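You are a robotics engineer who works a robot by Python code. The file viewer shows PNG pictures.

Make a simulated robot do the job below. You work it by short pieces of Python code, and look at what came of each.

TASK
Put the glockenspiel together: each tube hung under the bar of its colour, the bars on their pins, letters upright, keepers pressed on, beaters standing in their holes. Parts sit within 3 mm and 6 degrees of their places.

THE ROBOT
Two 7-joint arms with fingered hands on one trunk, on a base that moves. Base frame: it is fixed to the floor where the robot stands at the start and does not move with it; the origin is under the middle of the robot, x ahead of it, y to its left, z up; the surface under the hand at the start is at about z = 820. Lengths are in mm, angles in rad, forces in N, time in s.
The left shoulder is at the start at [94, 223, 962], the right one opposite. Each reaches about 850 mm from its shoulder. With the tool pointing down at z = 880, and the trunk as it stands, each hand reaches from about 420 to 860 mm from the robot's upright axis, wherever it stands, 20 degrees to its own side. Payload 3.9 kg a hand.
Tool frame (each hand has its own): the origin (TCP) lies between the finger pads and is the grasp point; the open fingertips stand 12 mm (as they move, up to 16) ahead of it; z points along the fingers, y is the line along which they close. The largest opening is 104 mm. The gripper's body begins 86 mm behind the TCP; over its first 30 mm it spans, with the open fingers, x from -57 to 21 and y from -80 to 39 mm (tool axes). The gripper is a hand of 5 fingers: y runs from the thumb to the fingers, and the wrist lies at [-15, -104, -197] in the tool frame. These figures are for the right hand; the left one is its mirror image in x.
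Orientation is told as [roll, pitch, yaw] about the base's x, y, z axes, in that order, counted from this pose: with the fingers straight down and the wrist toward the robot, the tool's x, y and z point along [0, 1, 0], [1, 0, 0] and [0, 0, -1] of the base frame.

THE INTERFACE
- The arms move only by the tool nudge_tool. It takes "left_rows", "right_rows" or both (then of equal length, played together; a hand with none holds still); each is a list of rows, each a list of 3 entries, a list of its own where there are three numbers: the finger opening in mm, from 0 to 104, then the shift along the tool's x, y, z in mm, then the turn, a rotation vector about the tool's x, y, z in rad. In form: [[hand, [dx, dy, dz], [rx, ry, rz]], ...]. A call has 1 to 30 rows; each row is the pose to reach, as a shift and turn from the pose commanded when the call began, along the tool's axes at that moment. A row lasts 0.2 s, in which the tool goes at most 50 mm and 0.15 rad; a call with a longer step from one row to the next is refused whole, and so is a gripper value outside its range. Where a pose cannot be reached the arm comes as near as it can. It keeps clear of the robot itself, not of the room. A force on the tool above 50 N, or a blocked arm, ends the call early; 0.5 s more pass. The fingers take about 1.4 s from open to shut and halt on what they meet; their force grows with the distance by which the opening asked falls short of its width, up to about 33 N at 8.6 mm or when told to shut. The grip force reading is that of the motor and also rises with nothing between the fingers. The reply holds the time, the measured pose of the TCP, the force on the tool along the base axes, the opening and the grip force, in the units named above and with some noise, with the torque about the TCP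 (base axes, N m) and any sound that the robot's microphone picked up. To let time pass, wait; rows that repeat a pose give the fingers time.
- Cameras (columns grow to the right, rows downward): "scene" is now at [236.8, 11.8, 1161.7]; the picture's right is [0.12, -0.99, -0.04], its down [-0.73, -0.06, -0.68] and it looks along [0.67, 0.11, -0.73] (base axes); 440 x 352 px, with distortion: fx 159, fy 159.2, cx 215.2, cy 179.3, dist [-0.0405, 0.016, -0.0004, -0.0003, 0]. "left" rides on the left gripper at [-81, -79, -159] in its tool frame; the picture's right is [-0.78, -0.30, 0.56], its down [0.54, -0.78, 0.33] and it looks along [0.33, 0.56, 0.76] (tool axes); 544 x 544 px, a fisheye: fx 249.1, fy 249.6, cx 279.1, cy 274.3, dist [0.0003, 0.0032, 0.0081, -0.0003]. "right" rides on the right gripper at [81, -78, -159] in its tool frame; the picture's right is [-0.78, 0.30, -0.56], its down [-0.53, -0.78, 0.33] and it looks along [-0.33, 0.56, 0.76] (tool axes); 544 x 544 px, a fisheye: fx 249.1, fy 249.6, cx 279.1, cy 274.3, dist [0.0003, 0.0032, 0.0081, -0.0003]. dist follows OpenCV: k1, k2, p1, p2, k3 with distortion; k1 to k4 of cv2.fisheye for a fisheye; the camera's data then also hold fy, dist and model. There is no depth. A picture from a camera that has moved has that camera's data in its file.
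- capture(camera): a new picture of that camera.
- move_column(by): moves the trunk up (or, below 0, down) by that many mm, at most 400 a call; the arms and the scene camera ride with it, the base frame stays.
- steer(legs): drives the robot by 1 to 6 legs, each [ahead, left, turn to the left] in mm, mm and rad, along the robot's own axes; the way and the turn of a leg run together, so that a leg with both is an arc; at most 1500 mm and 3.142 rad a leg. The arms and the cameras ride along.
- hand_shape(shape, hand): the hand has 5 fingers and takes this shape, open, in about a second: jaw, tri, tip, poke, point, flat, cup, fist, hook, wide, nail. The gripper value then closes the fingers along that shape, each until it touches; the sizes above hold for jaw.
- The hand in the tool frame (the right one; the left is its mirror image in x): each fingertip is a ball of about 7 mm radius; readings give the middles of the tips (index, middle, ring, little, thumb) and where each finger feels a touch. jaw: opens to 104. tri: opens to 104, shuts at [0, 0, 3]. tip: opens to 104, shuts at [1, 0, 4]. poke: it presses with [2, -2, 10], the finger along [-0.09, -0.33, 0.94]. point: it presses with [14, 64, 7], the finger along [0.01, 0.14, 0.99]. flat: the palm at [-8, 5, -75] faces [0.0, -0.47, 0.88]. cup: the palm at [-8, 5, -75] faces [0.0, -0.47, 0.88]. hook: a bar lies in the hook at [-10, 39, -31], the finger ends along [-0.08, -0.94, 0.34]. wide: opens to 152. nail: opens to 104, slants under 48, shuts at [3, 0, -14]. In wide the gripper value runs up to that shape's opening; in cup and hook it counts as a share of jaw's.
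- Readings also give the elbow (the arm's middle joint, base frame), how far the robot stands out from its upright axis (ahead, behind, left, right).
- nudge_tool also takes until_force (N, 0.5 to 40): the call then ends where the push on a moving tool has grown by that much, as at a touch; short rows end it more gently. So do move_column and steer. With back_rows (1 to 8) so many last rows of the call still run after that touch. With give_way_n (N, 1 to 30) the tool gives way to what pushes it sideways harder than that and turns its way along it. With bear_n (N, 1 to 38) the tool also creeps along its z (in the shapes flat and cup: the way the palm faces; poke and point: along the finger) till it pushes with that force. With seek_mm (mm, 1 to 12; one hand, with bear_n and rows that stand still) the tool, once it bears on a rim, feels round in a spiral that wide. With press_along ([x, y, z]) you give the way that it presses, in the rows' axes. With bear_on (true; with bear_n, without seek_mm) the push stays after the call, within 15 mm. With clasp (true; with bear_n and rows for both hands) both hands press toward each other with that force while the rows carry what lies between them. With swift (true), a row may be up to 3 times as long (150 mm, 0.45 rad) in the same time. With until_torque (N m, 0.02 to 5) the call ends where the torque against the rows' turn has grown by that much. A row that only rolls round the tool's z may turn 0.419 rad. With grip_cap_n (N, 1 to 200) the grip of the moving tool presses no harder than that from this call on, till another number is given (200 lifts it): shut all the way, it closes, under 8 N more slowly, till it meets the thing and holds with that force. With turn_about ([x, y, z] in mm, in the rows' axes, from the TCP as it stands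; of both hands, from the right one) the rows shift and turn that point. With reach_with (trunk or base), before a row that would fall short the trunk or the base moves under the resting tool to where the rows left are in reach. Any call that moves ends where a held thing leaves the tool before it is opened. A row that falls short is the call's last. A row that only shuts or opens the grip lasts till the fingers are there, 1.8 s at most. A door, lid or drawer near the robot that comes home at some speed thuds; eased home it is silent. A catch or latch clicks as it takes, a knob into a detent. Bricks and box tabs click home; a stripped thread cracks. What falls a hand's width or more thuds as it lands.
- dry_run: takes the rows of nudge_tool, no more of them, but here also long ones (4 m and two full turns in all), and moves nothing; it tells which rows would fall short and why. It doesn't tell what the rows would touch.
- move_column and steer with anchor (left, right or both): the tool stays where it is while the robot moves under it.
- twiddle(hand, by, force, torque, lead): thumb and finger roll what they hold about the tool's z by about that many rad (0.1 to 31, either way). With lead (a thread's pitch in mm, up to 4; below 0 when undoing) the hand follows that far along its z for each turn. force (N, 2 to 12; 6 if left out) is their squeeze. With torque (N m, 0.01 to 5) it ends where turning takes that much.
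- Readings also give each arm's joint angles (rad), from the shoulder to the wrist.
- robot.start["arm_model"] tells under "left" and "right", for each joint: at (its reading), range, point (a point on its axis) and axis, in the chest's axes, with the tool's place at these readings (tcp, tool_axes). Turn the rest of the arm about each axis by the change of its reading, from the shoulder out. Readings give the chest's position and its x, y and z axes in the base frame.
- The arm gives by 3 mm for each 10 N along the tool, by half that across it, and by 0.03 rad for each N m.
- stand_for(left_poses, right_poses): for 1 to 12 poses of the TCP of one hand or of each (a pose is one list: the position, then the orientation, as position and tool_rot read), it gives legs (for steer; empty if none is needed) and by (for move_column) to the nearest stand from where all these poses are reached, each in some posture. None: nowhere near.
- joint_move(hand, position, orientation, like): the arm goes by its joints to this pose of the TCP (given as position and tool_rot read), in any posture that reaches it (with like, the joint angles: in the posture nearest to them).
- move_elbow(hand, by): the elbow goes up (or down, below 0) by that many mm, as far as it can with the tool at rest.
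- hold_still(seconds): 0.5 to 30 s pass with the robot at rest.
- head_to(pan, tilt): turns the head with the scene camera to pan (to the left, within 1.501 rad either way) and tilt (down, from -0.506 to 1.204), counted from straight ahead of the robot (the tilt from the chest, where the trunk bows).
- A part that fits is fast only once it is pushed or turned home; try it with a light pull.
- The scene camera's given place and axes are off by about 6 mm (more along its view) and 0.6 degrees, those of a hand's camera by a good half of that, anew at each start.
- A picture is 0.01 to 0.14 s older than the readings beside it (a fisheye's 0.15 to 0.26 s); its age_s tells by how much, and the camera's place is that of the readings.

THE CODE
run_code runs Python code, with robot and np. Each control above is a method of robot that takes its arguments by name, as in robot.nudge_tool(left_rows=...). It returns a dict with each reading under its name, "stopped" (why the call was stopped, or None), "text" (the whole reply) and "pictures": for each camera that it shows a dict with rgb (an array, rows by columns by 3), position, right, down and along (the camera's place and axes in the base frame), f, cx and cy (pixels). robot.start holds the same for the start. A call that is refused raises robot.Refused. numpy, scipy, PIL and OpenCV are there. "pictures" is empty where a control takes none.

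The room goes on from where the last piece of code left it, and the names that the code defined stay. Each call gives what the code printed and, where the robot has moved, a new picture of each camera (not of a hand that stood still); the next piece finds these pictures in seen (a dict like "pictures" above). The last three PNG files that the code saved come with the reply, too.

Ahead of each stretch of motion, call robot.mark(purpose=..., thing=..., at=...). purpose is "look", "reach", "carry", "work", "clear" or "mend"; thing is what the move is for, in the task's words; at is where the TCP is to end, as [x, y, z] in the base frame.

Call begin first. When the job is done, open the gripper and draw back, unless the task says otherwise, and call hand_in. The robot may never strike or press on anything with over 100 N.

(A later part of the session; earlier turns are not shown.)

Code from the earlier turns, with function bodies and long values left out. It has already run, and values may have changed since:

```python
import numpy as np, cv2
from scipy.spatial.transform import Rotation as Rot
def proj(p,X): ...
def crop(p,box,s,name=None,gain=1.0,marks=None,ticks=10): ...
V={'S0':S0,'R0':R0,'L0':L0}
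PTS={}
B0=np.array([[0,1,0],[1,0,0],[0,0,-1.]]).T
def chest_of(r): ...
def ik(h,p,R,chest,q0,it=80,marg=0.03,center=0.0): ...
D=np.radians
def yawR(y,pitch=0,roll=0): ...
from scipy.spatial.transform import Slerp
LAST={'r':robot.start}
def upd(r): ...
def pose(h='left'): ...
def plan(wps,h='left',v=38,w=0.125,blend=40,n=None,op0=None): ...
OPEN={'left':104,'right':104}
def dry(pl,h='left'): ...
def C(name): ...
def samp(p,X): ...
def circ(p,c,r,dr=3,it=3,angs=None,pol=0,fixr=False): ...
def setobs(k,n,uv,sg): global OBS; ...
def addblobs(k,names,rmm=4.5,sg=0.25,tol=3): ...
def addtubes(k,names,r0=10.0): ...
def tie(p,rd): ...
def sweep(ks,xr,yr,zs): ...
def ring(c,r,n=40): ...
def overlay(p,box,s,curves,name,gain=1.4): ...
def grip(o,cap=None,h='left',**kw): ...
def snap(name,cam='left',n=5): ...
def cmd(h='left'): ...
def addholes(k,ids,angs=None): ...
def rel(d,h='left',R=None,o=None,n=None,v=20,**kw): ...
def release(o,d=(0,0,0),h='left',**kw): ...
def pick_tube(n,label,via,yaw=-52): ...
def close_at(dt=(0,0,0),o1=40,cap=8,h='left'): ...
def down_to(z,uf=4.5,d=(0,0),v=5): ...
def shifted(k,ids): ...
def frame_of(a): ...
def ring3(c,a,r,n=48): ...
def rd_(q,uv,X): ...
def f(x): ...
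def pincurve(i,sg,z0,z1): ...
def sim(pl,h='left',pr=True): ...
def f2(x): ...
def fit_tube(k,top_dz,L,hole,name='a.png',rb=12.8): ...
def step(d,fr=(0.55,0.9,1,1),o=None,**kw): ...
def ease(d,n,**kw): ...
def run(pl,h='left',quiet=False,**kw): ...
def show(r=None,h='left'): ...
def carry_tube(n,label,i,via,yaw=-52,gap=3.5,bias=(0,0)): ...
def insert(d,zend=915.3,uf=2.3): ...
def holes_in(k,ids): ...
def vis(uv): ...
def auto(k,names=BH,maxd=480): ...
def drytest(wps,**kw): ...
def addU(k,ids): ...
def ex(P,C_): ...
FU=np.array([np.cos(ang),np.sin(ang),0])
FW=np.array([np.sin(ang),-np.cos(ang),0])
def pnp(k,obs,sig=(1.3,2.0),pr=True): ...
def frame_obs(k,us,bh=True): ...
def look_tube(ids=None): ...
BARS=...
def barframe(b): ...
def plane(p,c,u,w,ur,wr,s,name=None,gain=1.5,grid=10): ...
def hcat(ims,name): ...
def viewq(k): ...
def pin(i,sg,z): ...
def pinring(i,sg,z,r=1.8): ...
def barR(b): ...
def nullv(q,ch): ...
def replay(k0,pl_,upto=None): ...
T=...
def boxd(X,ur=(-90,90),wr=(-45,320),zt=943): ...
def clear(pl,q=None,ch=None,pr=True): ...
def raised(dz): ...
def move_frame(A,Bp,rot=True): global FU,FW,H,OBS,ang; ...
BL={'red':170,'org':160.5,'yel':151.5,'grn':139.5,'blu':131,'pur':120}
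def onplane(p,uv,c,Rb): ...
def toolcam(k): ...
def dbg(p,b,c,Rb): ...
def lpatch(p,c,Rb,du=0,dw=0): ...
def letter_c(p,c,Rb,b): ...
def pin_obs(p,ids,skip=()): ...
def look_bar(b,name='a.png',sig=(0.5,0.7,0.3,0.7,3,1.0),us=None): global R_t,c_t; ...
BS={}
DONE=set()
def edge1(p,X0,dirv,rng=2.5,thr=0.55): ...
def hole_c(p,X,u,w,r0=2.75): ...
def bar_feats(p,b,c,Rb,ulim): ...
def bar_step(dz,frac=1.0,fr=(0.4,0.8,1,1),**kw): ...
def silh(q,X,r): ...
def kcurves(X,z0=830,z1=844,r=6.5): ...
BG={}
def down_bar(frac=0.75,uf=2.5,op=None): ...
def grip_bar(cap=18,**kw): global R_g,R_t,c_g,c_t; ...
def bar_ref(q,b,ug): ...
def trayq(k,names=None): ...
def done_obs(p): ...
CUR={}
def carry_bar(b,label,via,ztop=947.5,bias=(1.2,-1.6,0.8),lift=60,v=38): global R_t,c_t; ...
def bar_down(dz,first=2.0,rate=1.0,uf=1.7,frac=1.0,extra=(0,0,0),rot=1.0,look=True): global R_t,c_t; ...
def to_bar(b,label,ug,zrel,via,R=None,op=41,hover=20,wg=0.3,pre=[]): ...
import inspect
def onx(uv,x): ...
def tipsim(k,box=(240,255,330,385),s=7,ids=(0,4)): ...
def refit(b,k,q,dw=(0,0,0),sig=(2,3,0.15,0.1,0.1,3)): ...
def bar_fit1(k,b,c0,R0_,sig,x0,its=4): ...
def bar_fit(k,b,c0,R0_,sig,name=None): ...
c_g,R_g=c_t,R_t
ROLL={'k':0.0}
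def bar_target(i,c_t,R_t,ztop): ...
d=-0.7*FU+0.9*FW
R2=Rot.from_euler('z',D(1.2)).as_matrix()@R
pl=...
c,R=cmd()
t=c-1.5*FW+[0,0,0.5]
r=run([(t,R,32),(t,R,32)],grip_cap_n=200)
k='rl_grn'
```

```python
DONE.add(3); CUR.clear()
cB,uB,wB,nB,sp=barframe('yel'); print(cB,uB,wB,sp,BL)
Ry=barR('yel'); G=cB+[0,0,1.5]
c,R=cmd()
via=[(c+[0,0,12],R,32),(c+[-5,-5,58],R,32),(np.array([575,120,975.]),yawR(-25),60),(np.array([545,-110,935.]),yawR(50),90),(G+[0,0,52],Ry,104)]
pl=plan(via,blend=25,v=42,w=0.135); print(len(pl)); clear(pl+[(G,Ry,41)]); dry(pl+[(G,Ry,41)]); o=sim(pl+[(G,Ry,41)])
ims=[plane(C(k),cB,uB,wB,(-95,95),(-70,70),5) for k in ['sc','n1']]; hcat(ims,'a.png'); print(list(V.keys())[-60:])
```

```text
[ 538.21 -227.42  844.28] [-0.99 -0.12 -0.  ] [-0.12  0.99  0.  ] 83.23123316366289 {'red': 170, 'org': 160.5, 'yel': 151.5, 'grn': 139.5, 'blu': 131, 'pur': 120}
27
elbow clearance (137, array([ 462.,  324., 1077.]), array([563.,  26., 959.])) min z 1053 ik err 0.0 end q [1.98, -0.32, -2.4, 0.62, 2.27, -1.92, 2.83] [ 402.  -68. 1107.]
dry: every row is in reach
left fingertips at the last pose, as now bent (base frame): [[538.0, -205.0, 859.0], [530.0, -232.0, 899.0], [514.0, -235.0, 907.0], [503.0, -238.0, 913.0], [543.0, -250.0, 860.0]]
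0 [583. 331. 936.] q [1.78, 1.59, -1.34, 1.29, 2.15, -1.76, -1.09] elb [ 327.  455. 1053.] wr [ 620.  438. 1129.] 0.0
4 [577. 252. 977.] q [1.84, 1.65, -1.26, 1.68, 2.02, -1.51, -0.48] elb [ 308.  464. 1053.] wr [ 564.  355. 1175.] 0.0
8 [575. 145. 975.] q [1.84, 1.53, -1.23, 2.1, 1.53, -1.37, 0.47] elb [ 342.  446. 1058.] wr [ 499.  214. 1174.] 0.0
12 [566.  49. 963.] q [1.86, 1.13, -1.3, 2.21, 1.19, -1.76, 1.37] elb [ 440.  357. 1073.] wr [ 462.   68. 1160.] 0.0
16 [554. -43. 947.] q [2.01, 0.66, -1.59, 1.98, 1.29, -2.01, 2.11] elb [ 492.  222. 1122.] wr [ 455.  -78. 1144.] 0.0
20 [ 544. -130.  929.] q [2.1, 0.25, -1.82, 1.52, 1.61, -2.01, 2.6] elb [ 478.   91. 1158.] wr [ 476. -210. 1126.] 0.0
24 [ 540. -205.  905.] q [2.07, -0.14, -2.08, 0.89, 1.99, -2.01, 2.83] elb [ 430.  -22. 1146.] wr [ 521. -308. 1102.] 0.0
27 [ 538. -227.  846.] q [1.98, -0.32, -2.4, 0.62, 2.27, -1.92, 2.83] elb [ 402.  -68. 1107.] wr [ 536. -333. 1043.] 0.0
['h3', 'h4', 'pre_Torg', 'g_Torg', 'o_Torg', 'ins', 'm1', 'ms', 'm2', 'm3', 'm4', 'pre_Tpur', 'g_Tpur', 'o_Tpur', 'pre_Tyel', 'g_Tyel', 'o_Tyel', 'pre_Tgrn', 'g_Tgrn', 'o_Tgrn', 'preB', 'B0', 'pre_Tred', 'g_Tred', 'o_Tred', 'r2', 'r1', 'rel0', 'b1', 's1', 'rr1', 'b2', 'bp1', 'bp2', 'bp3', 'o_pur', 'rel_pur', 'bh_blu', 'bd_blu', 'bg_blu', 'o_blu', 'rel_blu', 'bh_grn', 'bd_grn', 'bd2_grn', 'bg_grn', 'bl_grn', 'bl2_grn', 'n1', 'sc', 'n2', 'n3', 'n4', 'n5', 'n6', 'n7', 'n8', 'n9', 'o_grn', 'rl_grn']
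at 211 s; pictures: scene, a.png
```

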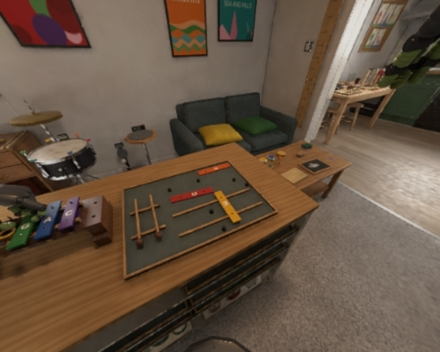

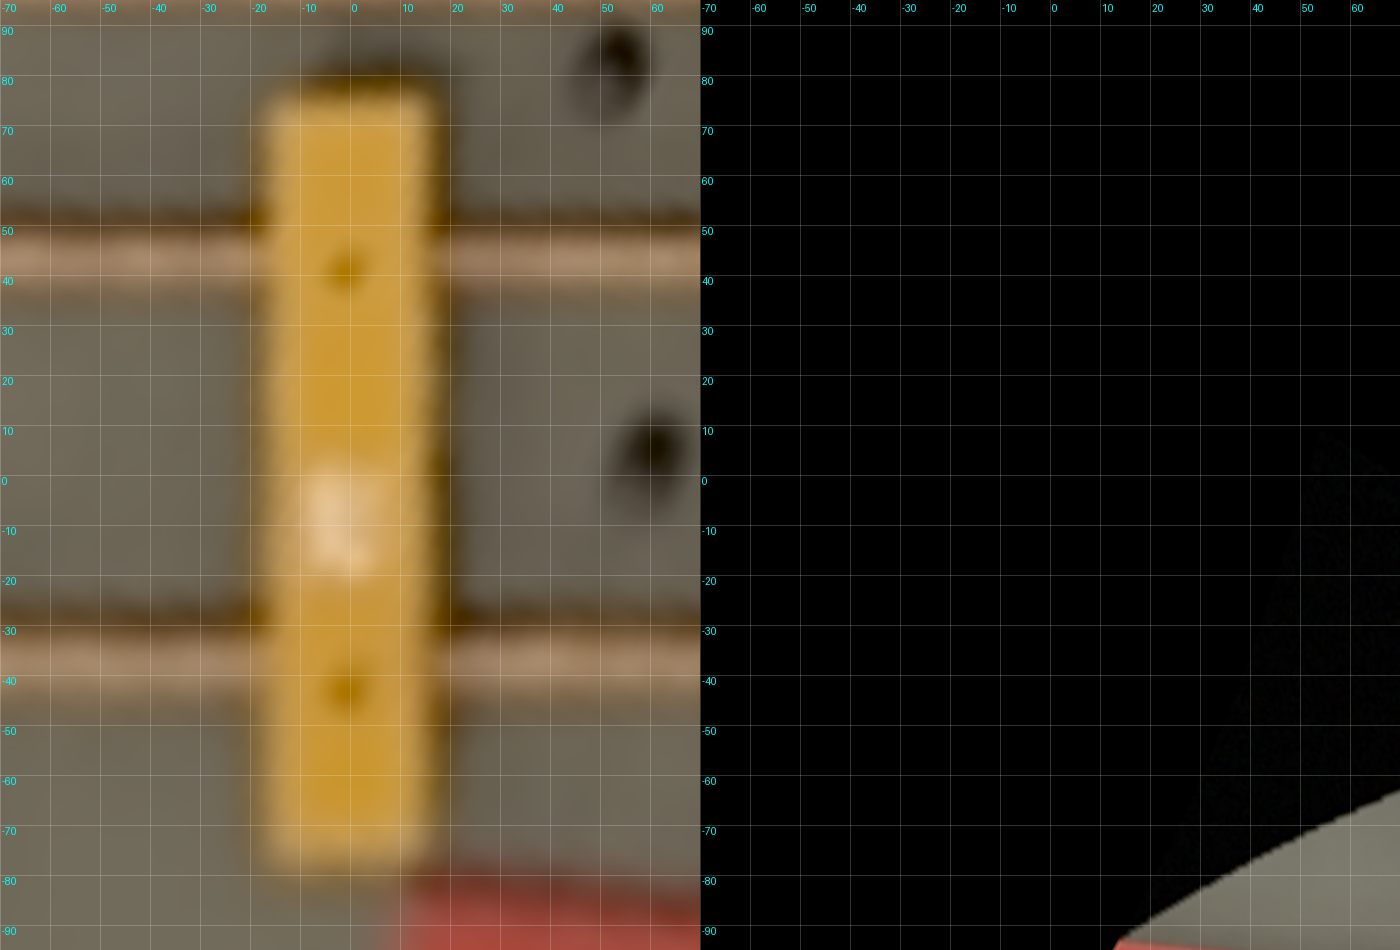

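```python
via=[(c+[0,0,12],R,32),(c+[-5,-5,55],R,34),(np.array([578,125,972.]),yawR(-30),55),(np.array([552,-70,905.]),yawR(28),85),(G+[0,0,42],Ry,104)]
pl=plan(via,blend=25,v=42,w=0.135); print(len(pl)); cl,e,_=clear(pl+[(G,Ry,41)]); d=dry(pl+[(G,Ry,41)]); o=sim(pl)
if cl>105 and 'every row' in d['text']:
    robot.mark(purpose='reach',thing='yellow bar',at=G.round().tolist())
    r=run(pl)
    if not r['stopped']:
        r=upd(robot.hand_shape(shape='tri',hand='left')); OPEN['left']=104; show(r); print(r['left_joint angles'])
        k='bh0_yel'; snap(k); q=trayq(k); print('true-G',Ry.T@(q['P']-G),'true-cmd',q['P']-cmd()[0])
        crop(q,(150,150,480,480),3,'a.png',1.4,[proj(q,PTS[n]) for n in BARS['yel'][:2]])
```

```text
27
elbow clearance (124, array([ 488.,  267., 1067.]), array([559., -20., 922.])) min z 1053 ik err 0.0 end q [1.96, -0.3, -2.33, 0.62, 2.21, -1.94, 2.85] [ 406.  -66. 1104.]
dry: every row is in reach
left fingertips at the last pose, as now bent (base frame): [[538.0, -205.0, 859.0], [530.0, -232.0, 899.0], [514.0, -235.0, 907.0], [503.0, -238.0, 913.0], [543.0, -250.0, 860.0]]
0 [583. 331. 936.] q [1.78, 1.59, -1.34, 1.29, 2.15, -1.76, -1.09] elb [ 327.  455. 1053.] wr [ 620.  438. 1129.] 0.0
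4 [578. 245. 974.] q [1.84, 1.65, -1.27, 1.7, 2.01, -1.48, -0.46] elb [ 309.  463. 1053.] wr [ 563.  348. 1172.] 0.0
8 [578. 131. 971.] q [1.84, 1.5, -1.24, 2.12, 1.49, -1.37, 0.52] elb [ 351.  441. 1059.] wr [ 498.  199. 1169.] 0.0
12 [565.  30. 939.] q [1.82, 1.07, -1.34, 2.21, 1.13, -1.74, 1.44] elb [ 451.  343. 1067.] wr [ 461.   48. 1137.] 0.0
16 [552. -71. 906.] q [1.89, 0.58, -1.57, 1.94, 1.19, -2.01, 2.16] elb [ 501.  192. 1091.] wr [ 453. -107. 1104.] 0.0
20 [ 546. -139.  898.] q [2.01, 0.23, -1.8, 1.5, 1.54, -2.01, 2.62] elb [ 484.   82. 1131.] wr [ 478. -219. 1095.] 0.0
24 [ 540. -207.  890.] q [2.03, -0.13, -2.04, 0.89, 1.94, -2.01, 2.84] elb [ 434.  -24. 1133.] wr [ 521. -310. 1087.] 0.0
26 [ 538. -227.  888.] q [2.03, -0.3, -2.31, 0.61, 2.22, -2.01, 2.82] elb [ 402.  -64. 1125.] wr [ 536. -333. 1085.] 0.0
t 217.4 p [537.9, -227.5, 887.2] rpy [-0.1, 0.1, 97.2] F [0.1, 0.0, -0.3] M [0.04, 0.01, 0.0] w 99.4 gf 0.1 elb [412.9, -53.8, 1129.2] 
    ['stops so far: 1']
t 218.3 p [537.9, -227.6, 887.3] rpy [-0.1, 0.0, 97.2] F [-0.3, 0.6, 0.7] M [0.01, 0.0, 0.0] w 102.0 gf 0.1 elb [412.6, -54.1, 1130.2] 
    ['stops so far: 1']
[2.028, -0.248, -2.21, 0.693, 2.149, -2.007, 2.883]
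pnp bh0_yel 4 rms 0.09 true-read [-0.02  1.96  0.7 ]
true-G [  0.03   1.81 -42.22] true-cmd [-0.33  1.78  0.22]
at 218 s; pictures: scene, left, a.png
```

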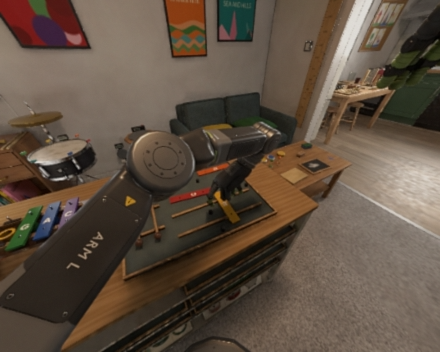

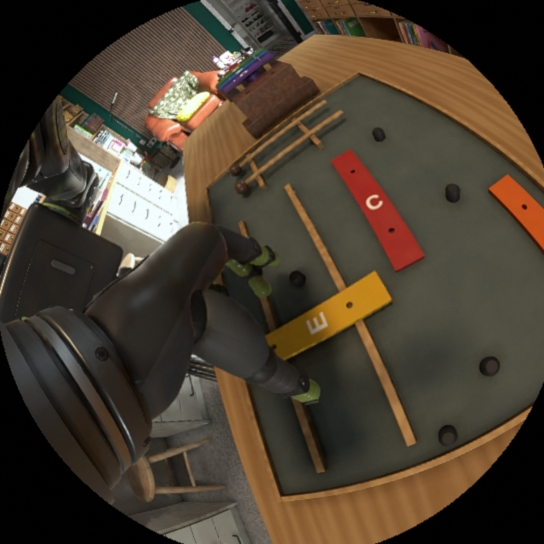

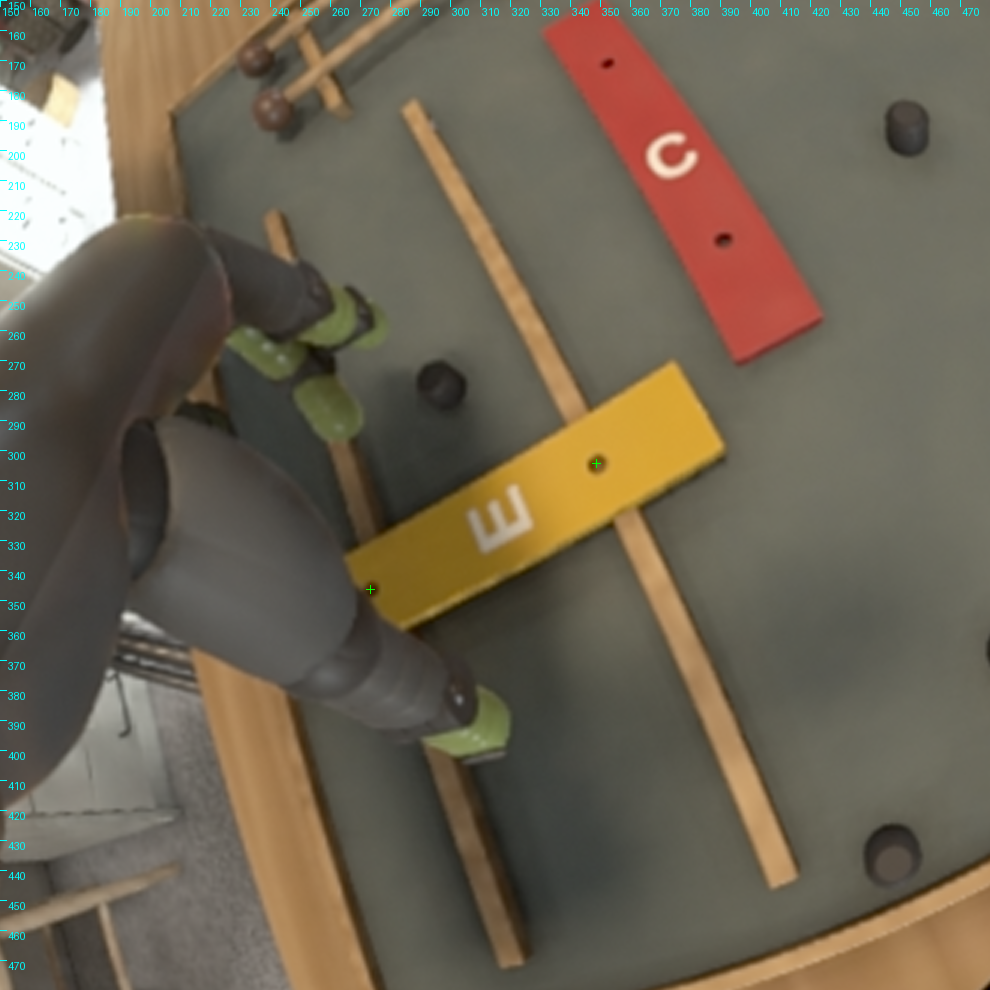

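```python
BG.update(b='yel',G=G+0.3*wB,R=Ry,ug=0,op=41,q=q)
c,R=cmd(); d=BG['G']-q['P']
rows=[(0.08,86),(0.22,68),(0.38,52),(0.55,42),(0.72,41),(0.86,41),(0.95,41),(1,41),(1,41)]
r=run([(c+d*[0.8*min(1,2*f),0.8*min(1,2*f),f],R,o) for f,o in rows],until_force=3)
k='bd_yel'; snap(k); q=trayq(k); BG['q']=q; e=q['R'].T@(q['P']-BG['G']); print('true-G',e, r['left_fingertips'])
bar_ref(q,'yel',0)
if not r['stopped'] and np.abs(e).max()<1.6:
    grip_bar(cap=18); print(LAST['r']['left_fingertips'])
```

```text
t 220.8 p [538.6, -229.1, 846.0] rpy [-0.1, 0.1, 97.2] F [0.5, -0.2, 0.7] M [0.02, 0.01, -0.03] w 40.2 gf 0.0 elb [423.1, -52.0, 1093.3] 
    ['stops so far: 1']
pnp bd_yel 3 rms 0.09 true-read [0.87 3.62 0.84]
true-G [-1.49  1.47 -1.06] [[-9.1, 27.0, 4.4], [9.0, 27.1, 3.6], [25.4, -7.4, -55.1], [37.0, -8.1, -61.6], [0.3, -28.3, 3.1]]
hole shift [-0.09 -0.28 -0.  ] 2.7368742692361216
{'hole': [-0.0, -0.0], 'let': [-0.0, 0.0]} [np.float64(-14.8), np.float64(-15.1), np.float64(-15.0), np.float64(-15.1), np.float64(-15.0), np.float64(-15.0), np.float64(-15.1), np.float64(-15.0), np.float64(-14.7), np.float64(-17.0), np.float64(-14.7), np.float64(-15.0), np.float64(-17.0), np.float64(-16.6), np.float64(-16.9)]
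{-1: np.float64(-14.99999999996493), 1: np.float64(15.30000000001058)} [np.float64(-75.4), np.float64(-75.4), np.float64(-75.3), np.float64(-75.5), np.float64(-75.4), np.float64(-75.4)]
t 222.0 p [538.8, -229.2, 846.0] rpy [-0.1, 0.1, 97.2] F [-0.2, 0.1, 0.3] M [0.0, -0.02, 0.02] w 26.3 gf 17.9 elb [423.1, -52.0, 1093.3] 
    ['left_mean force: [-0.03, -0.29, 0.17]', 'left_touch: [[-8.9, 14.9, 4.2], [7.9, 14.9, 4.0], -, -, [0.0, -15.9, 2.8]]', 'stops so far: 1']
pnp bg_yel 2 rms 0.10 true-read [0.59 2.52 1.7 ]
bar bg_yel change [ 0.33 -1.51 -0.06 -0.07  0.02 -0.35] cost 13.8 c [ 1.6  -2.1   3.36] rot [-0.13 -0.02 -0.22]
[[-9.0, 19.5, 4.1], [8.2, 18.6, 3.6], [24.4, -7.3, -57.1], [36.6, -7.7, -62.3], [-0.2, -21.9, 2.1]]
at 222 s; pictures: scene, left, b.png
```

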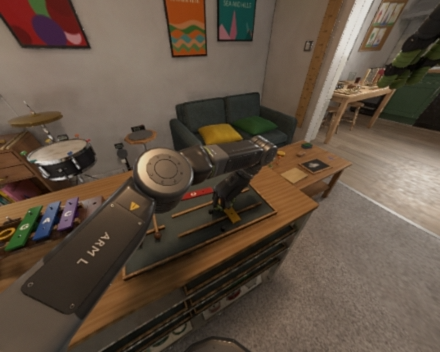

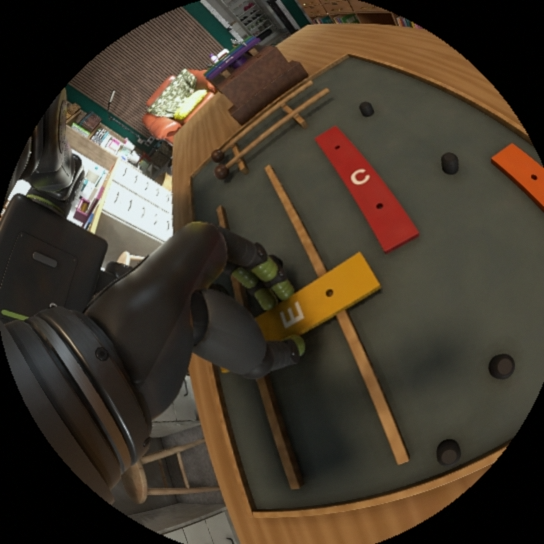

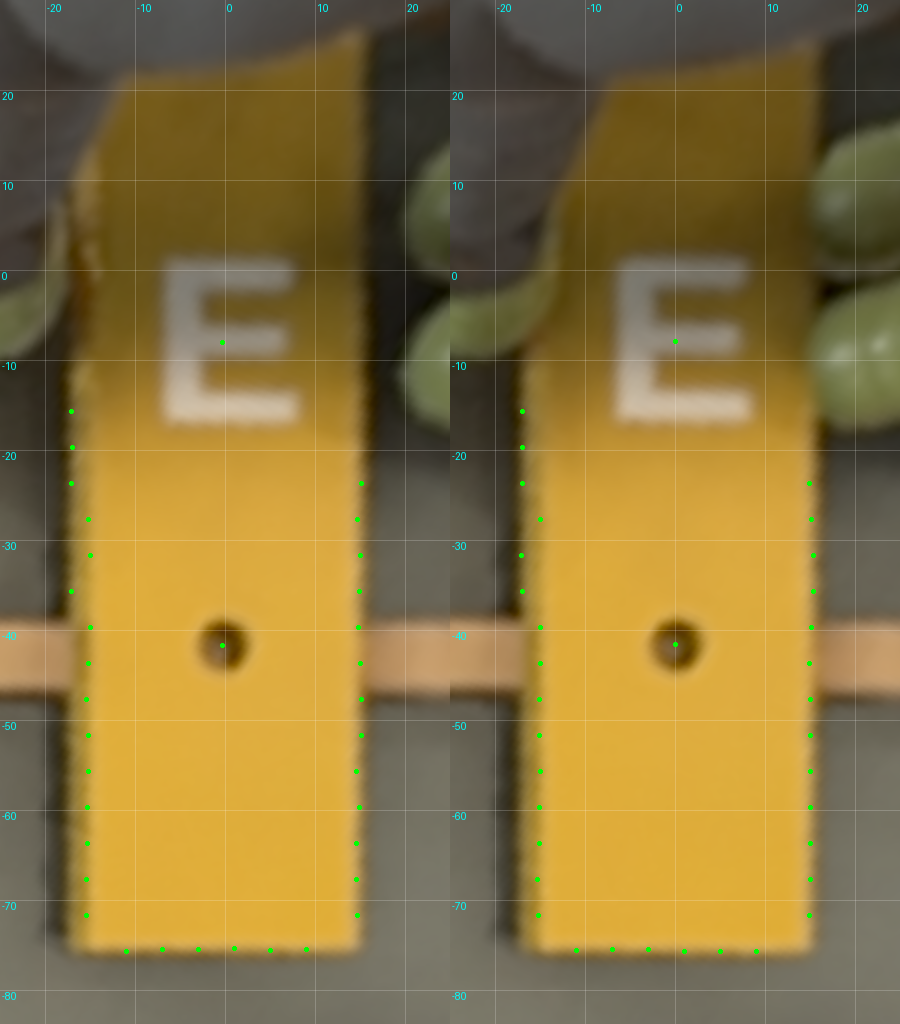

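```python
src=inspect.getsource(bar_fit1).replace("loss='soft_l1'","loss='soft_l1' if it==0 else 'cauchy'"); exec(src)
c_g,R_g=bar_fit('bg_yel','yel',c_g*[1,1,0]+[-0.2,-0.2,2.8],R_g,[1.5,2,0.2,0.5,0.3,2]); c_t,R_t=c_g,R_g
ROLL['k']=0.0
c,R=cmd()
via=[(c+[2,6,30],yawR(93),0),(np.array([550,-90,895.]),yawR(30),0),(np.array([572,70,968.]),yawR(-20),0)]
q=carry_bar('yel','yellow bar',via,lift=0,bias=(1.6,-1.2,0.8),v=42)
```

```text
bar bg_yel change [0.05 0.04 0.06 0.11 0.03 0.08] cost 7.7 c [ 1.44 -2.26  2.86] rot [-0.02  0.01 -0.14]
33
elbow clearance (136, array([ 308.,  457., 1012.]), array([576., 374., 951.])) min z 1001 ik err 0.0 end q [2.84, 1.74, -2.11, 1.32, 1.93, -1.89, -1.17] [ 308.  457. 1012.]
dry: every row is in reach
left fingertips at the last pose, as now bent (base frame): [[568.0, 355.0, 947.0], [584.0, 357.0, 947.0], [598.0, 386.0, 1007.0], [608.0, 388.0, 1014.0], [571.0, 396.0, 948.0]]
t 229.3 p [573.0, 376.1, 968.8] rpy [0.0, 0.0, -82.2] F [-0.4, -0.3, -0.8] M [-0.02, 0.04, -0.01] w 22.4 gf 18.2 elb [303.3, 463.0, 1030.5] 
    ['left_touch: [[-7.6, 14.0, 3.8], [8.1, 14.2, 3.7], -, -, [0.2, -15.7, 3.2]]', 'stops so far: 1']
t 230.1 p [572.6, 374.2, 948.5] rpy [-0.1, 0.0, -82.2] F [-0.4, -0.5, -0.1] M [-0.01, -0.02, 0.06] w 22.4 gf 17.5 elb [297.5, 466.3, 1025.2] 
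    ['left_touch: [[-8.6, 13.3, 3.3], [7.6, 14.5, 4.2], -, -, [-0.4, -16.0, 2.8]]', 'stops so far: 1']
pnp o_yel 11 rms 0.45 true-read [1.81 0.99 2.24]
bar o_yel change [ 0.53  1.06  0.51  1.63  0.23 -0.63] cost 6.8 c [ 1.97 -1.12  3.37] rot [ 1.61  0.25 -0.77]
far  pin-hole: u -0.14 w -0.79 z -5.86
near pin-hole: u -0.15 w -1.69 z -13.89
dP [-0.32  1.46  0.04] dR [-1.64  0.02 -0.62] true-cmd [-1.96  0.91 -0.42]
at 230 s; pictures: scene, left, a.png
```

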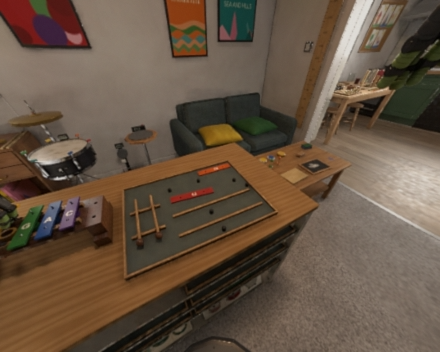

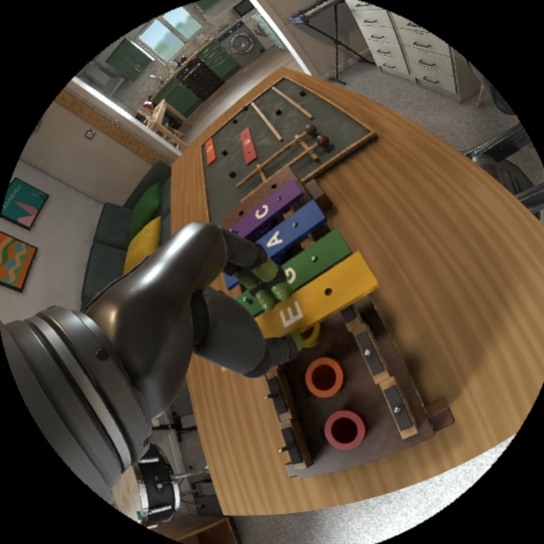

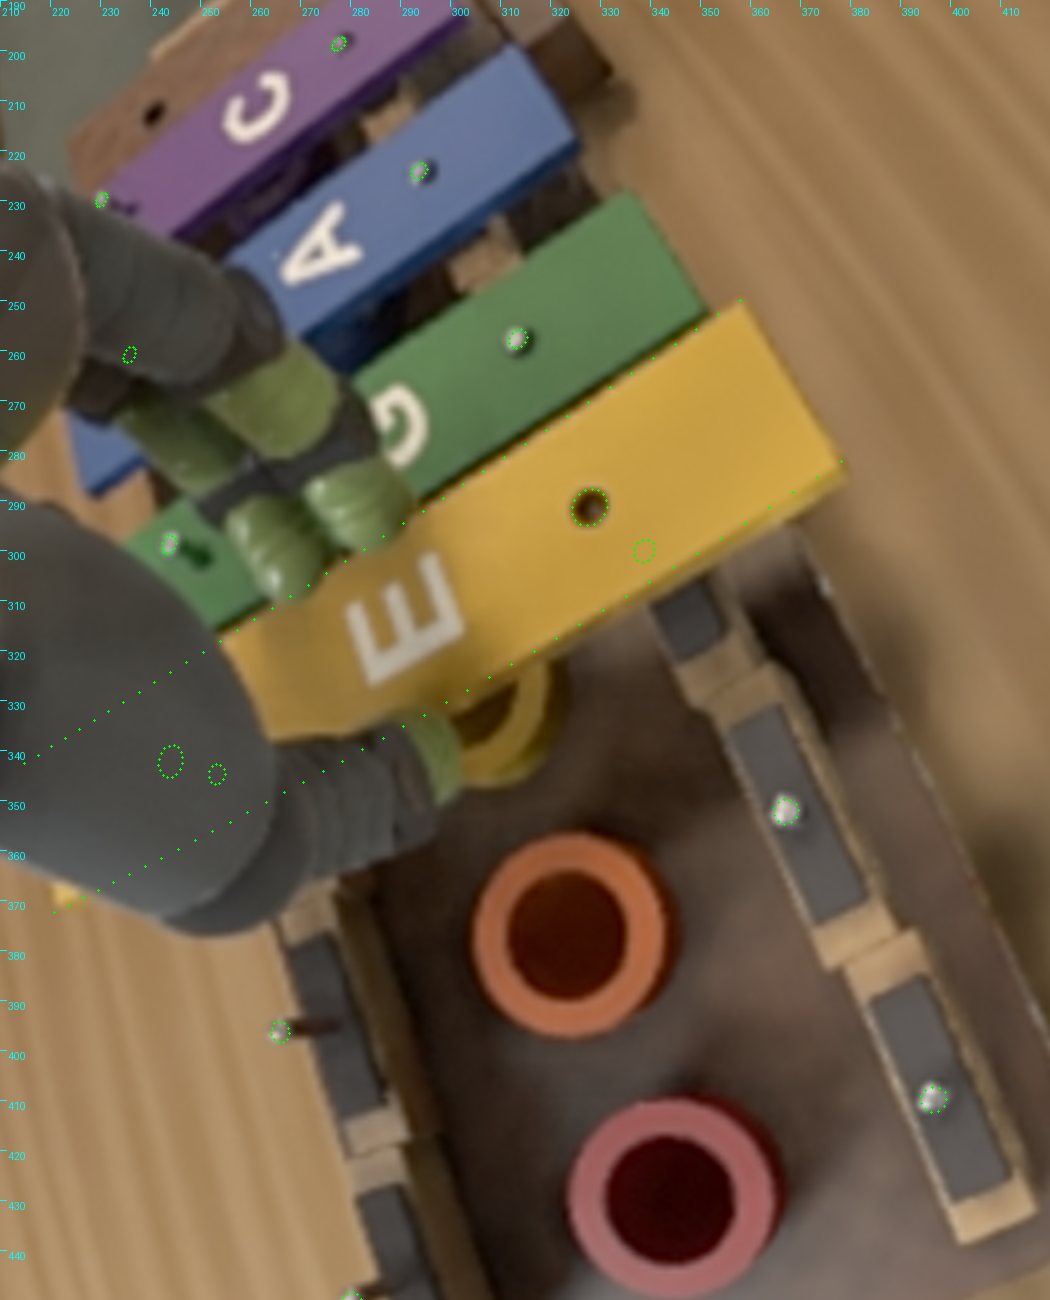

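```python
c_g,R_g=c_t,R_t
r=bar_down(11.5,first=3.5,extra=(0.3,0.3,0),rot=0.7); print('ztop',BS['ztop'])
```

```text
t 232.8 p [574.9, 378.2, 939.9] rpy [-0.1, -1.1, -82.7] F [0.8, 0.1, -1.3] M [0.02, -0.01, -0.02] w 22.4 gf 18.2 elb [294.0, 462.1, 1022.1] 
    ['left_touch: [[-8.3, 13.9, 3.7], [8.3, 14.1, 4.0], -, -, [-0.3, -16.3, 3.4]]', 'stops so far: 1']
pnp o_yel 11 rms 0.47 true-read [ 0.42 -1.13 -0.91]
bar o_yel change [-0.25  0.1   0.24  0.17 -0.91  0.03] cost 6.5 c [ 1.76 -1.02  3.61] rot [ 1.78 -0.66 -0.72]
far  pin-hole: u -1.01 w 0.28 z 6.87
near pin-hole: u -1.02 w 0.16 z -2.59
dP [-1.1  -0.28 -0.01] dR [-0.53 -0.81 -0.08] true-cmd [-1.02  1.03 -0.7 ]
ztop 935.3601037921644
at 233 s; pictures: scene, left, a.png
```

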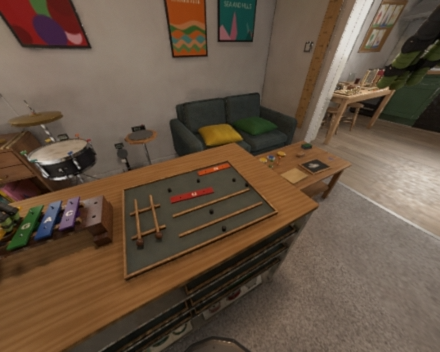

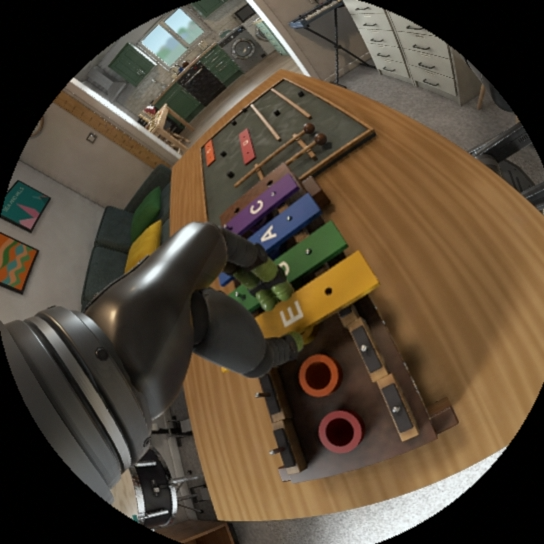

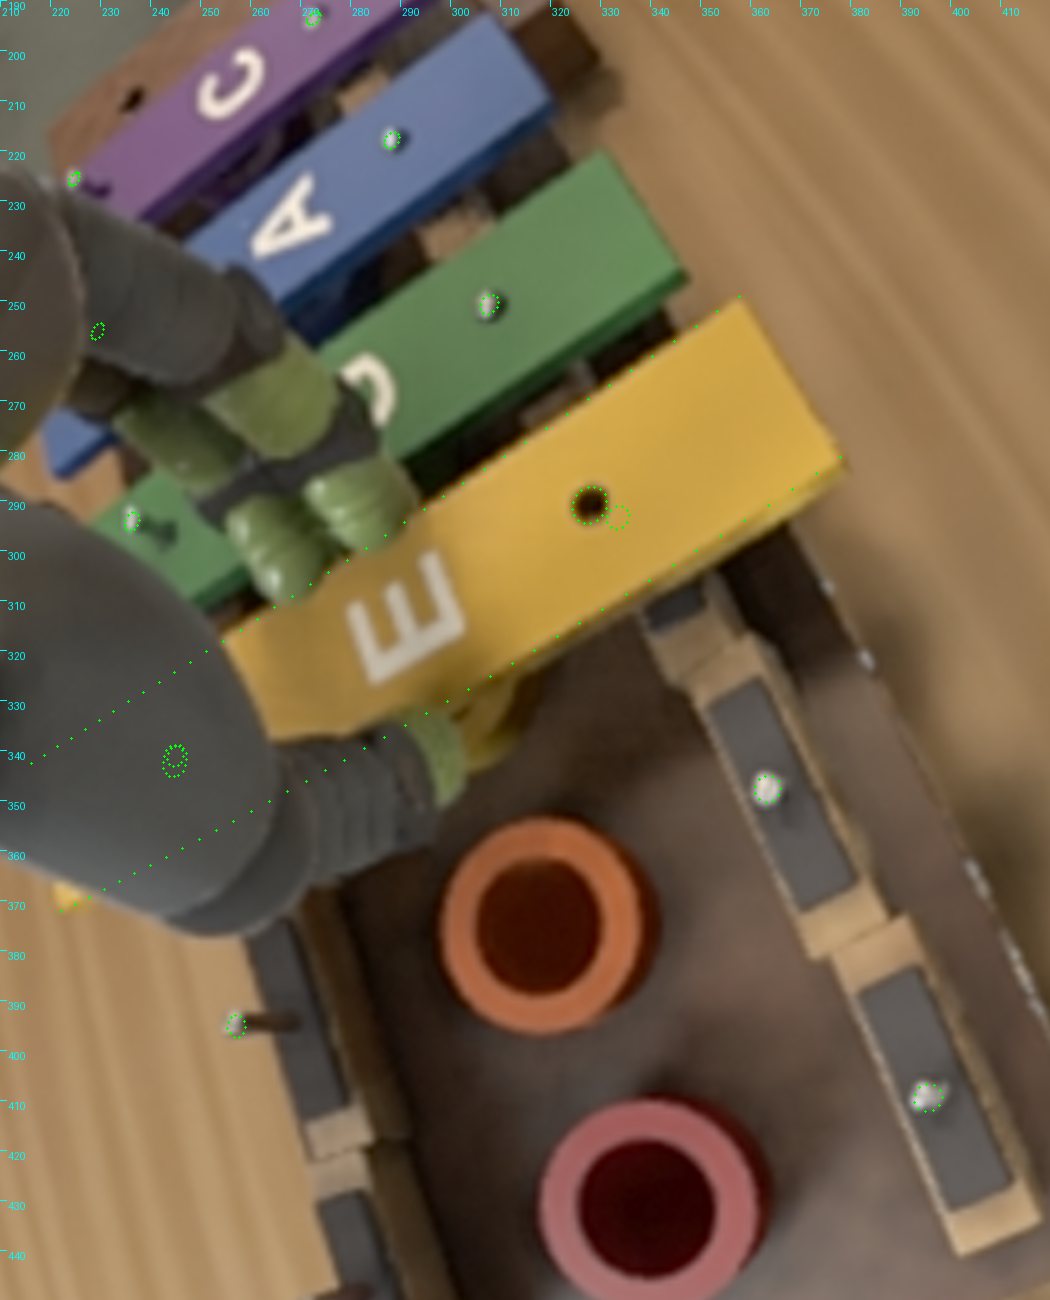

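```python
r=bar_down(9.0,first=1.2,rate=1.1,frac=0.75,rot=0.5,uf=2.0); print('ztop',BS['ztop'])
```

```text
t 235.1 p [573.8, 377.1, 930.6] rpy [0.4, -1.6, -82.6] F [0.7, 0.0, -1.0] M [-0.01, -0.01, 0.01] w 22.5 gf 18.2 elb [288.5, 466.5, 1019.1] 
    ['left_touch: [[-8.2, 14.2, 4.1], [7.5, 13.5, 4.4], -, -, [0.5, -16.0, 3.4]]', 'stops so far: 1']
pnp o_yel 11 rms 0.50 true-read [ 0.87 -0.37  0.43]
bar o_yel change [-0.19  0.15  0.29 -0.06 -0.13 -0.51] cost 3.6 c [ 1.79 -0.97  3.67] rot [ 1.55  0.11 -1.27]
far  pin-hole: u -0.50 w 0.28 z 13.90
near pin-hole: u -0.51 w -0.56 z 6.39
dP [-0.45  0.1   0.02] dR [-0.14  0.6  -0.58] true-cmd [-0.85  0.91  0.34]
ztop 927.3529093424976
at 235 s; pictures: scene, left, a.png
```

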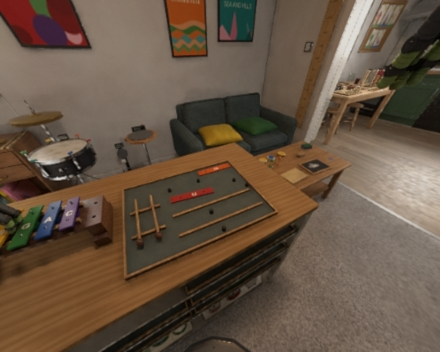

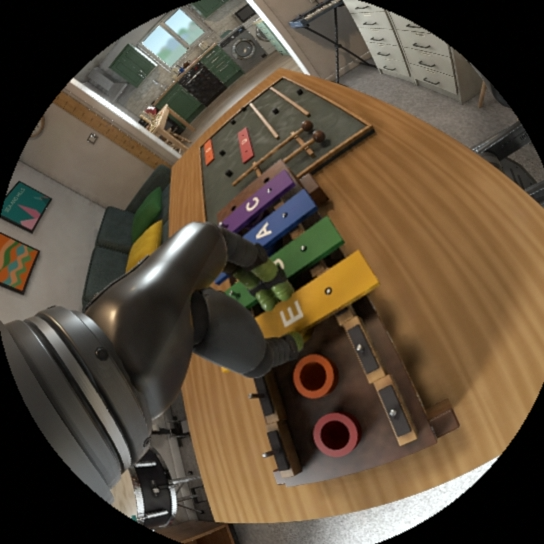

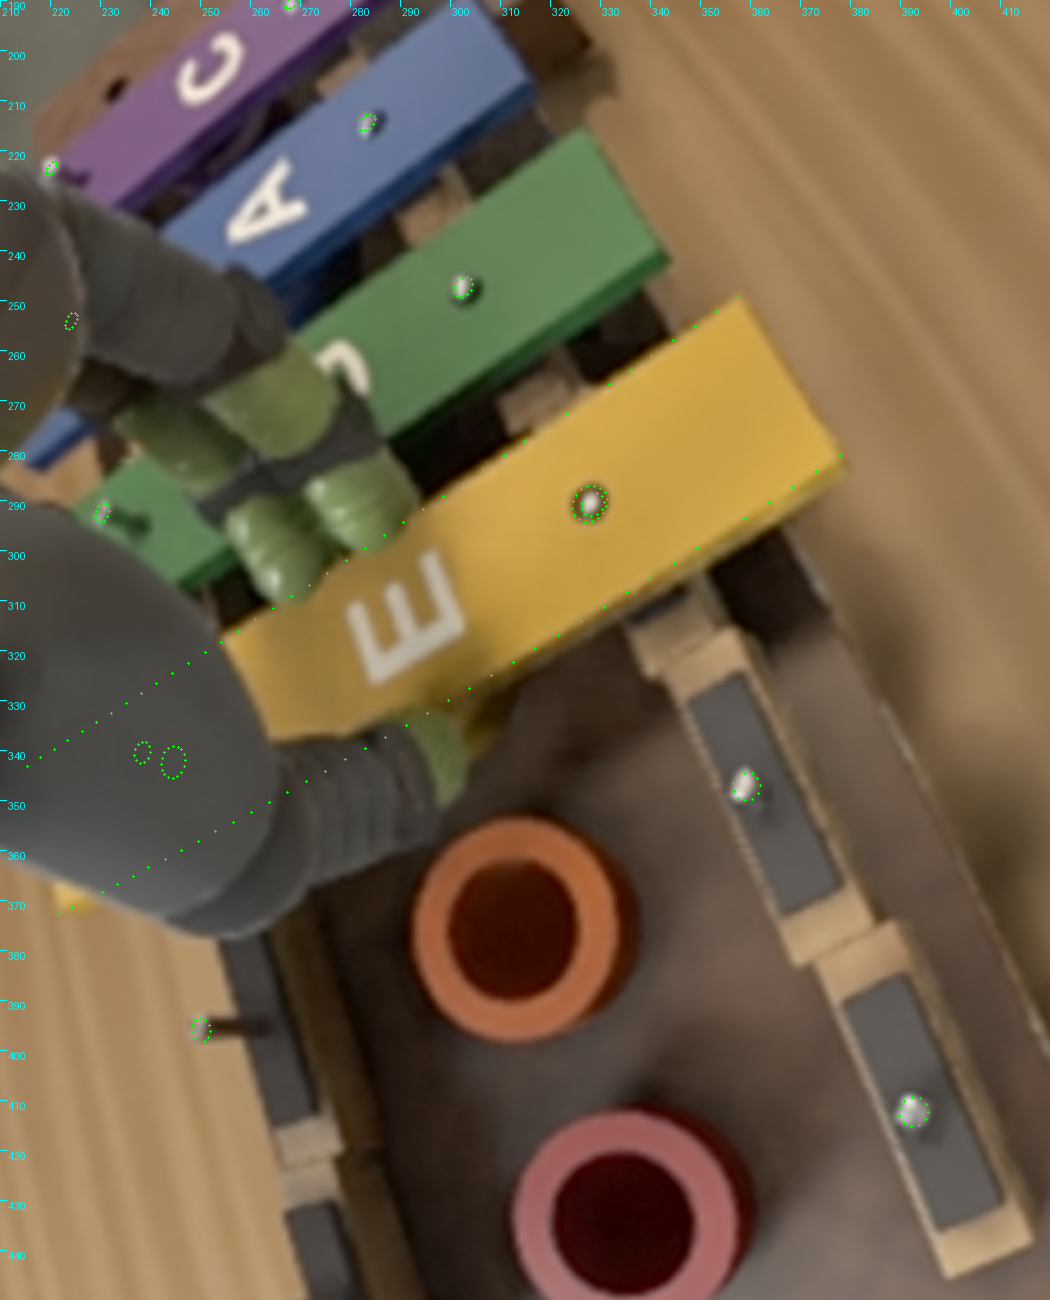

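```python
r=step([-0.3,0.1,-1.2],fr=(0.7,1),until_force=2.5)
robot.mark(purpose='clear',thing='yellow bar',at=[570,375,975])
r=grip(33,200); DONE.add(2); CUR.clear()
k='rl_yel'; snap(k); crop(C(k),(210,190,420,450),4,'a.png',1.4)
print(T.keys())
```

```text
t 235.9 p [573.5, 377.3, 928.7] rpy [0.4, -1.6, -82.6] F [1.2, -0.8, 0.2] M [-0.01, -0.05, -0.03] w 22.4 gf 17.9 elb [289.3, 466.0, 1020.0] 
    ['left_touch: [[-8.5, 14.6, 3.7], [8.3, 15.5, 4.0], -, -, [-0.3, -15.9, 3.0]]', 'stops so far: 1']
t 237.0 p [573.0, 377.1, 928.5] rpy [0.4, -1.6, -82.6] F [-0.7, 2.2, 1.0] M [-0.06, -0.03, -0.02] w 33.7 gf 0.1 elb [287.5, 466.5, 1017.5] 
    ['left_mean force: [0.79, 0.4, 0.35]', 'left_touch: [-, [8.0, 32.4, 3.7], -, -, -]', 'stops so far: 1']
dict_keys(['pur', 'pl_pur', 'blu', 'bluH', 'grn', 'yel+', 'yel+H', 'org', 'orgH', 'pl_red', 'pl_redH', 'k4', 'k6', 'kp0'])
at 237 s; pictures: scene, left, a.png
```

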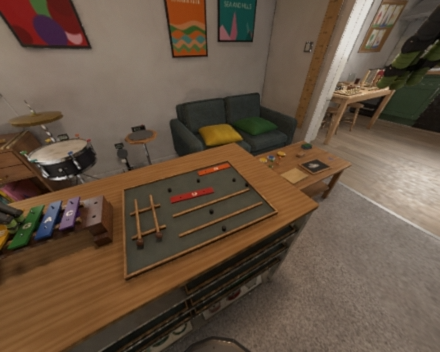

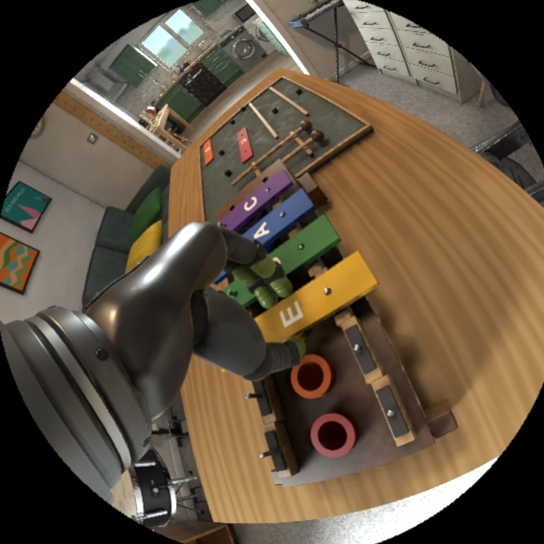

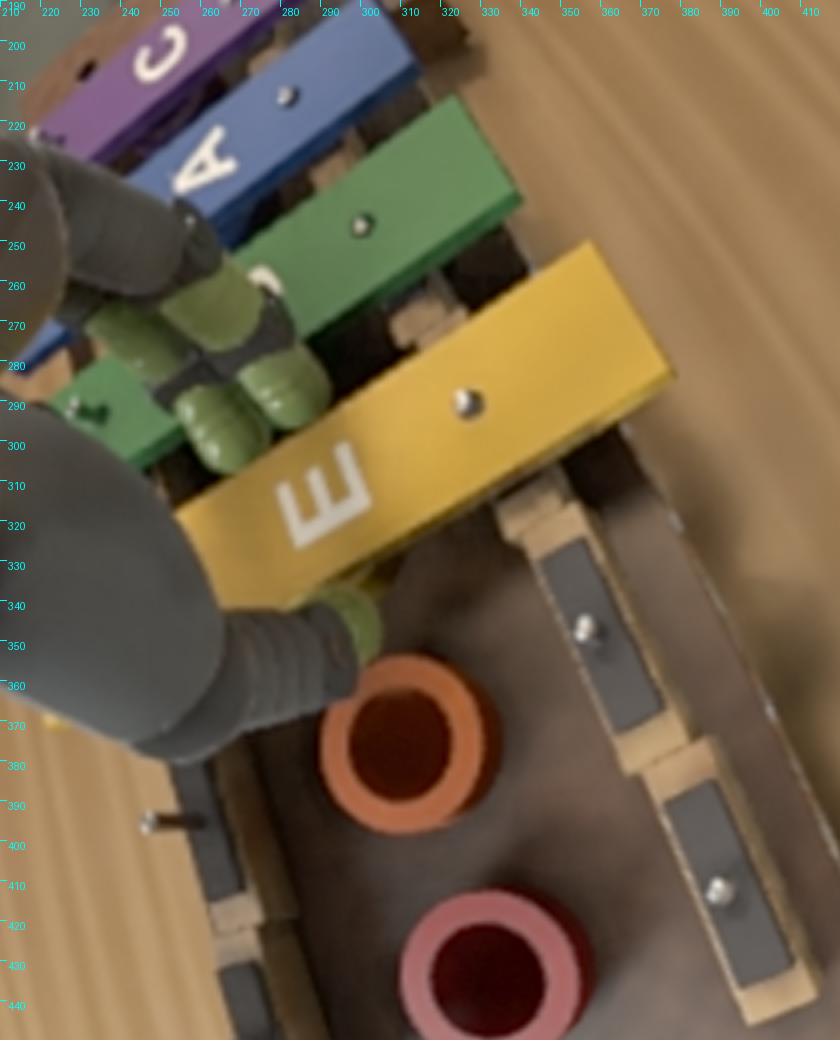

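```python
RN=Rot.from_euler('y',D(10)).as_matrix()   # bar in the tool, nail grip
def nail_pose(b,dy=0,dz=0,RN=RN):
    cB=barframe(b)[0]; R=barR(b)@RN.T
    return cB-R@np.array([-1.5,0,-12.6])+barR(b)[:,1]*dy+[0,0,dz],R
Go,Ro=nail_pose('org',-3); print(Go,Ro)
r=LAST['r']; ch=chest_of(r); q0=np.array(r['left_joint angles']); print(q0)
for P_,R_ in [(Go,Ro),(Go+[0,0,30],Ro),(Go+[0,0,60],Ro)]:
    q_,e,a,ps=ik('left',P_,R_,ch,[1.8,0.3,-1.7,0.8,1.0,-1.3,1.4],marg=0.0); print(q_.round(2),round(e,1),round(a,3),ps[3])
c,R=cmd()
via=[(c+[0,0.8,4],R,33),(c+[0,1,14],R,33),(c+[-5,-5,50],R,36),(np.array([620,120,975.]),yawR(-40),60),(np.array([720,-120,915.]),yawR(-5),90),(Go+[-5,5,45],Ro,104)]
pl=plan(via,blend=25,v=42,w=0.135); print(len(pl)); cl,e,_=clear(pl+[(Go,Ro,41)]); d=dry(pl+[(Go,Ro,41)]); o=sim(pl)
print(robot.stand_for(left_poses=[list(Go)+list(Rot.from_matrix(Ro@B0.T).as_euler('xyz'))])['text'])
```

```text
[ 771.03 -257.87  822.71] [[-0.12  0.99  0.02]
 [ 0.98  0.12 -0.17]
 [-0.17  0.   -0.98]]
[ 2.46  1.76 -1.86  1.35  2.02 -1.78 -1.24]
[ 1.69  0.01 -1.63  0.51  1.06 -1.08  1.27] 0.0 0.0 [ 465.69    8.76 1034.2 ]
[ 1.74  0.02 -1.62  0.52  1.08 -1.12  1.25] 0.0 0.0 [ 467.19   10.81 1049.75]
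[ 1.78  0.01 -1.6   0.51  1.1  -1.16  1.22] 0.0 0.0 [ 466.37    9.99 1065.04]
19
elbow clearance (142, array([ 296.,  467., 1024.]), array([575., 377., 945.])) min z 1024 ik err 0.0 end q [1.76, -0.01, -1.94, 0.51, 1.35, -1.0, 1.3] [ 464.    5. 1052.]
dry: every row is in reach
left fingertips at the last pose, as now bent (base frame): [[795.0, -262.0, 820.0], [792.0, -246.0, 817.0], [763.0, -221.0, 882.0], [760.0, -208.0, 886.0], [746.0, -260.0, 819.0]]
0 [575. 377. 945.] q [2.47, 1.73, -1.85, 1.32, 2.03, -1.81, -1.22] elb [ 296.  467. 1024.] wr [ 575.  487. 1139.] 0.0
4 [594. 249. 977.] q [2.46, 1.66, -1.84, 1.72, 1.92, -1.47, -0.52] elb [ 310.  462. 1038.] wr [ 557.  351. 1173.] 0.0
8 [633.  90. 967.] q [2.36, 1.3, -1.93, 1.91, 1.54, -1.16, 0.44] elb [ 388.  407. 1105.] wr [ 556.  163. 1165.] 0.0
12 [695. -59. 930.] q [2.19, 0.75, -1.99, 1.61, 1.31, -1.14, 1.13] elb [ 473.  256. 1153.] wr [ 597.  -20. 1127.] 0.0
16 [ 750. -208.  884.] q [1.95, 0.24, -1.95, 0.96, 1.33, -1.11, 1.36] elb [ 488.   83. 1112.] wr [ 643. -175. 1078.] 0.0
18 [ 766. -253.  868.] q [1.86, 0.05, -1.92, 0.62, 1.36, -1.07, 1.32] elb [ 471.   22. 1082.] wr [ 657. -217. 1059.] 0.0
legs: [[75.0, -75.0, 0.0]]
by: -100.0
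at 237 s; pictures: scene
```

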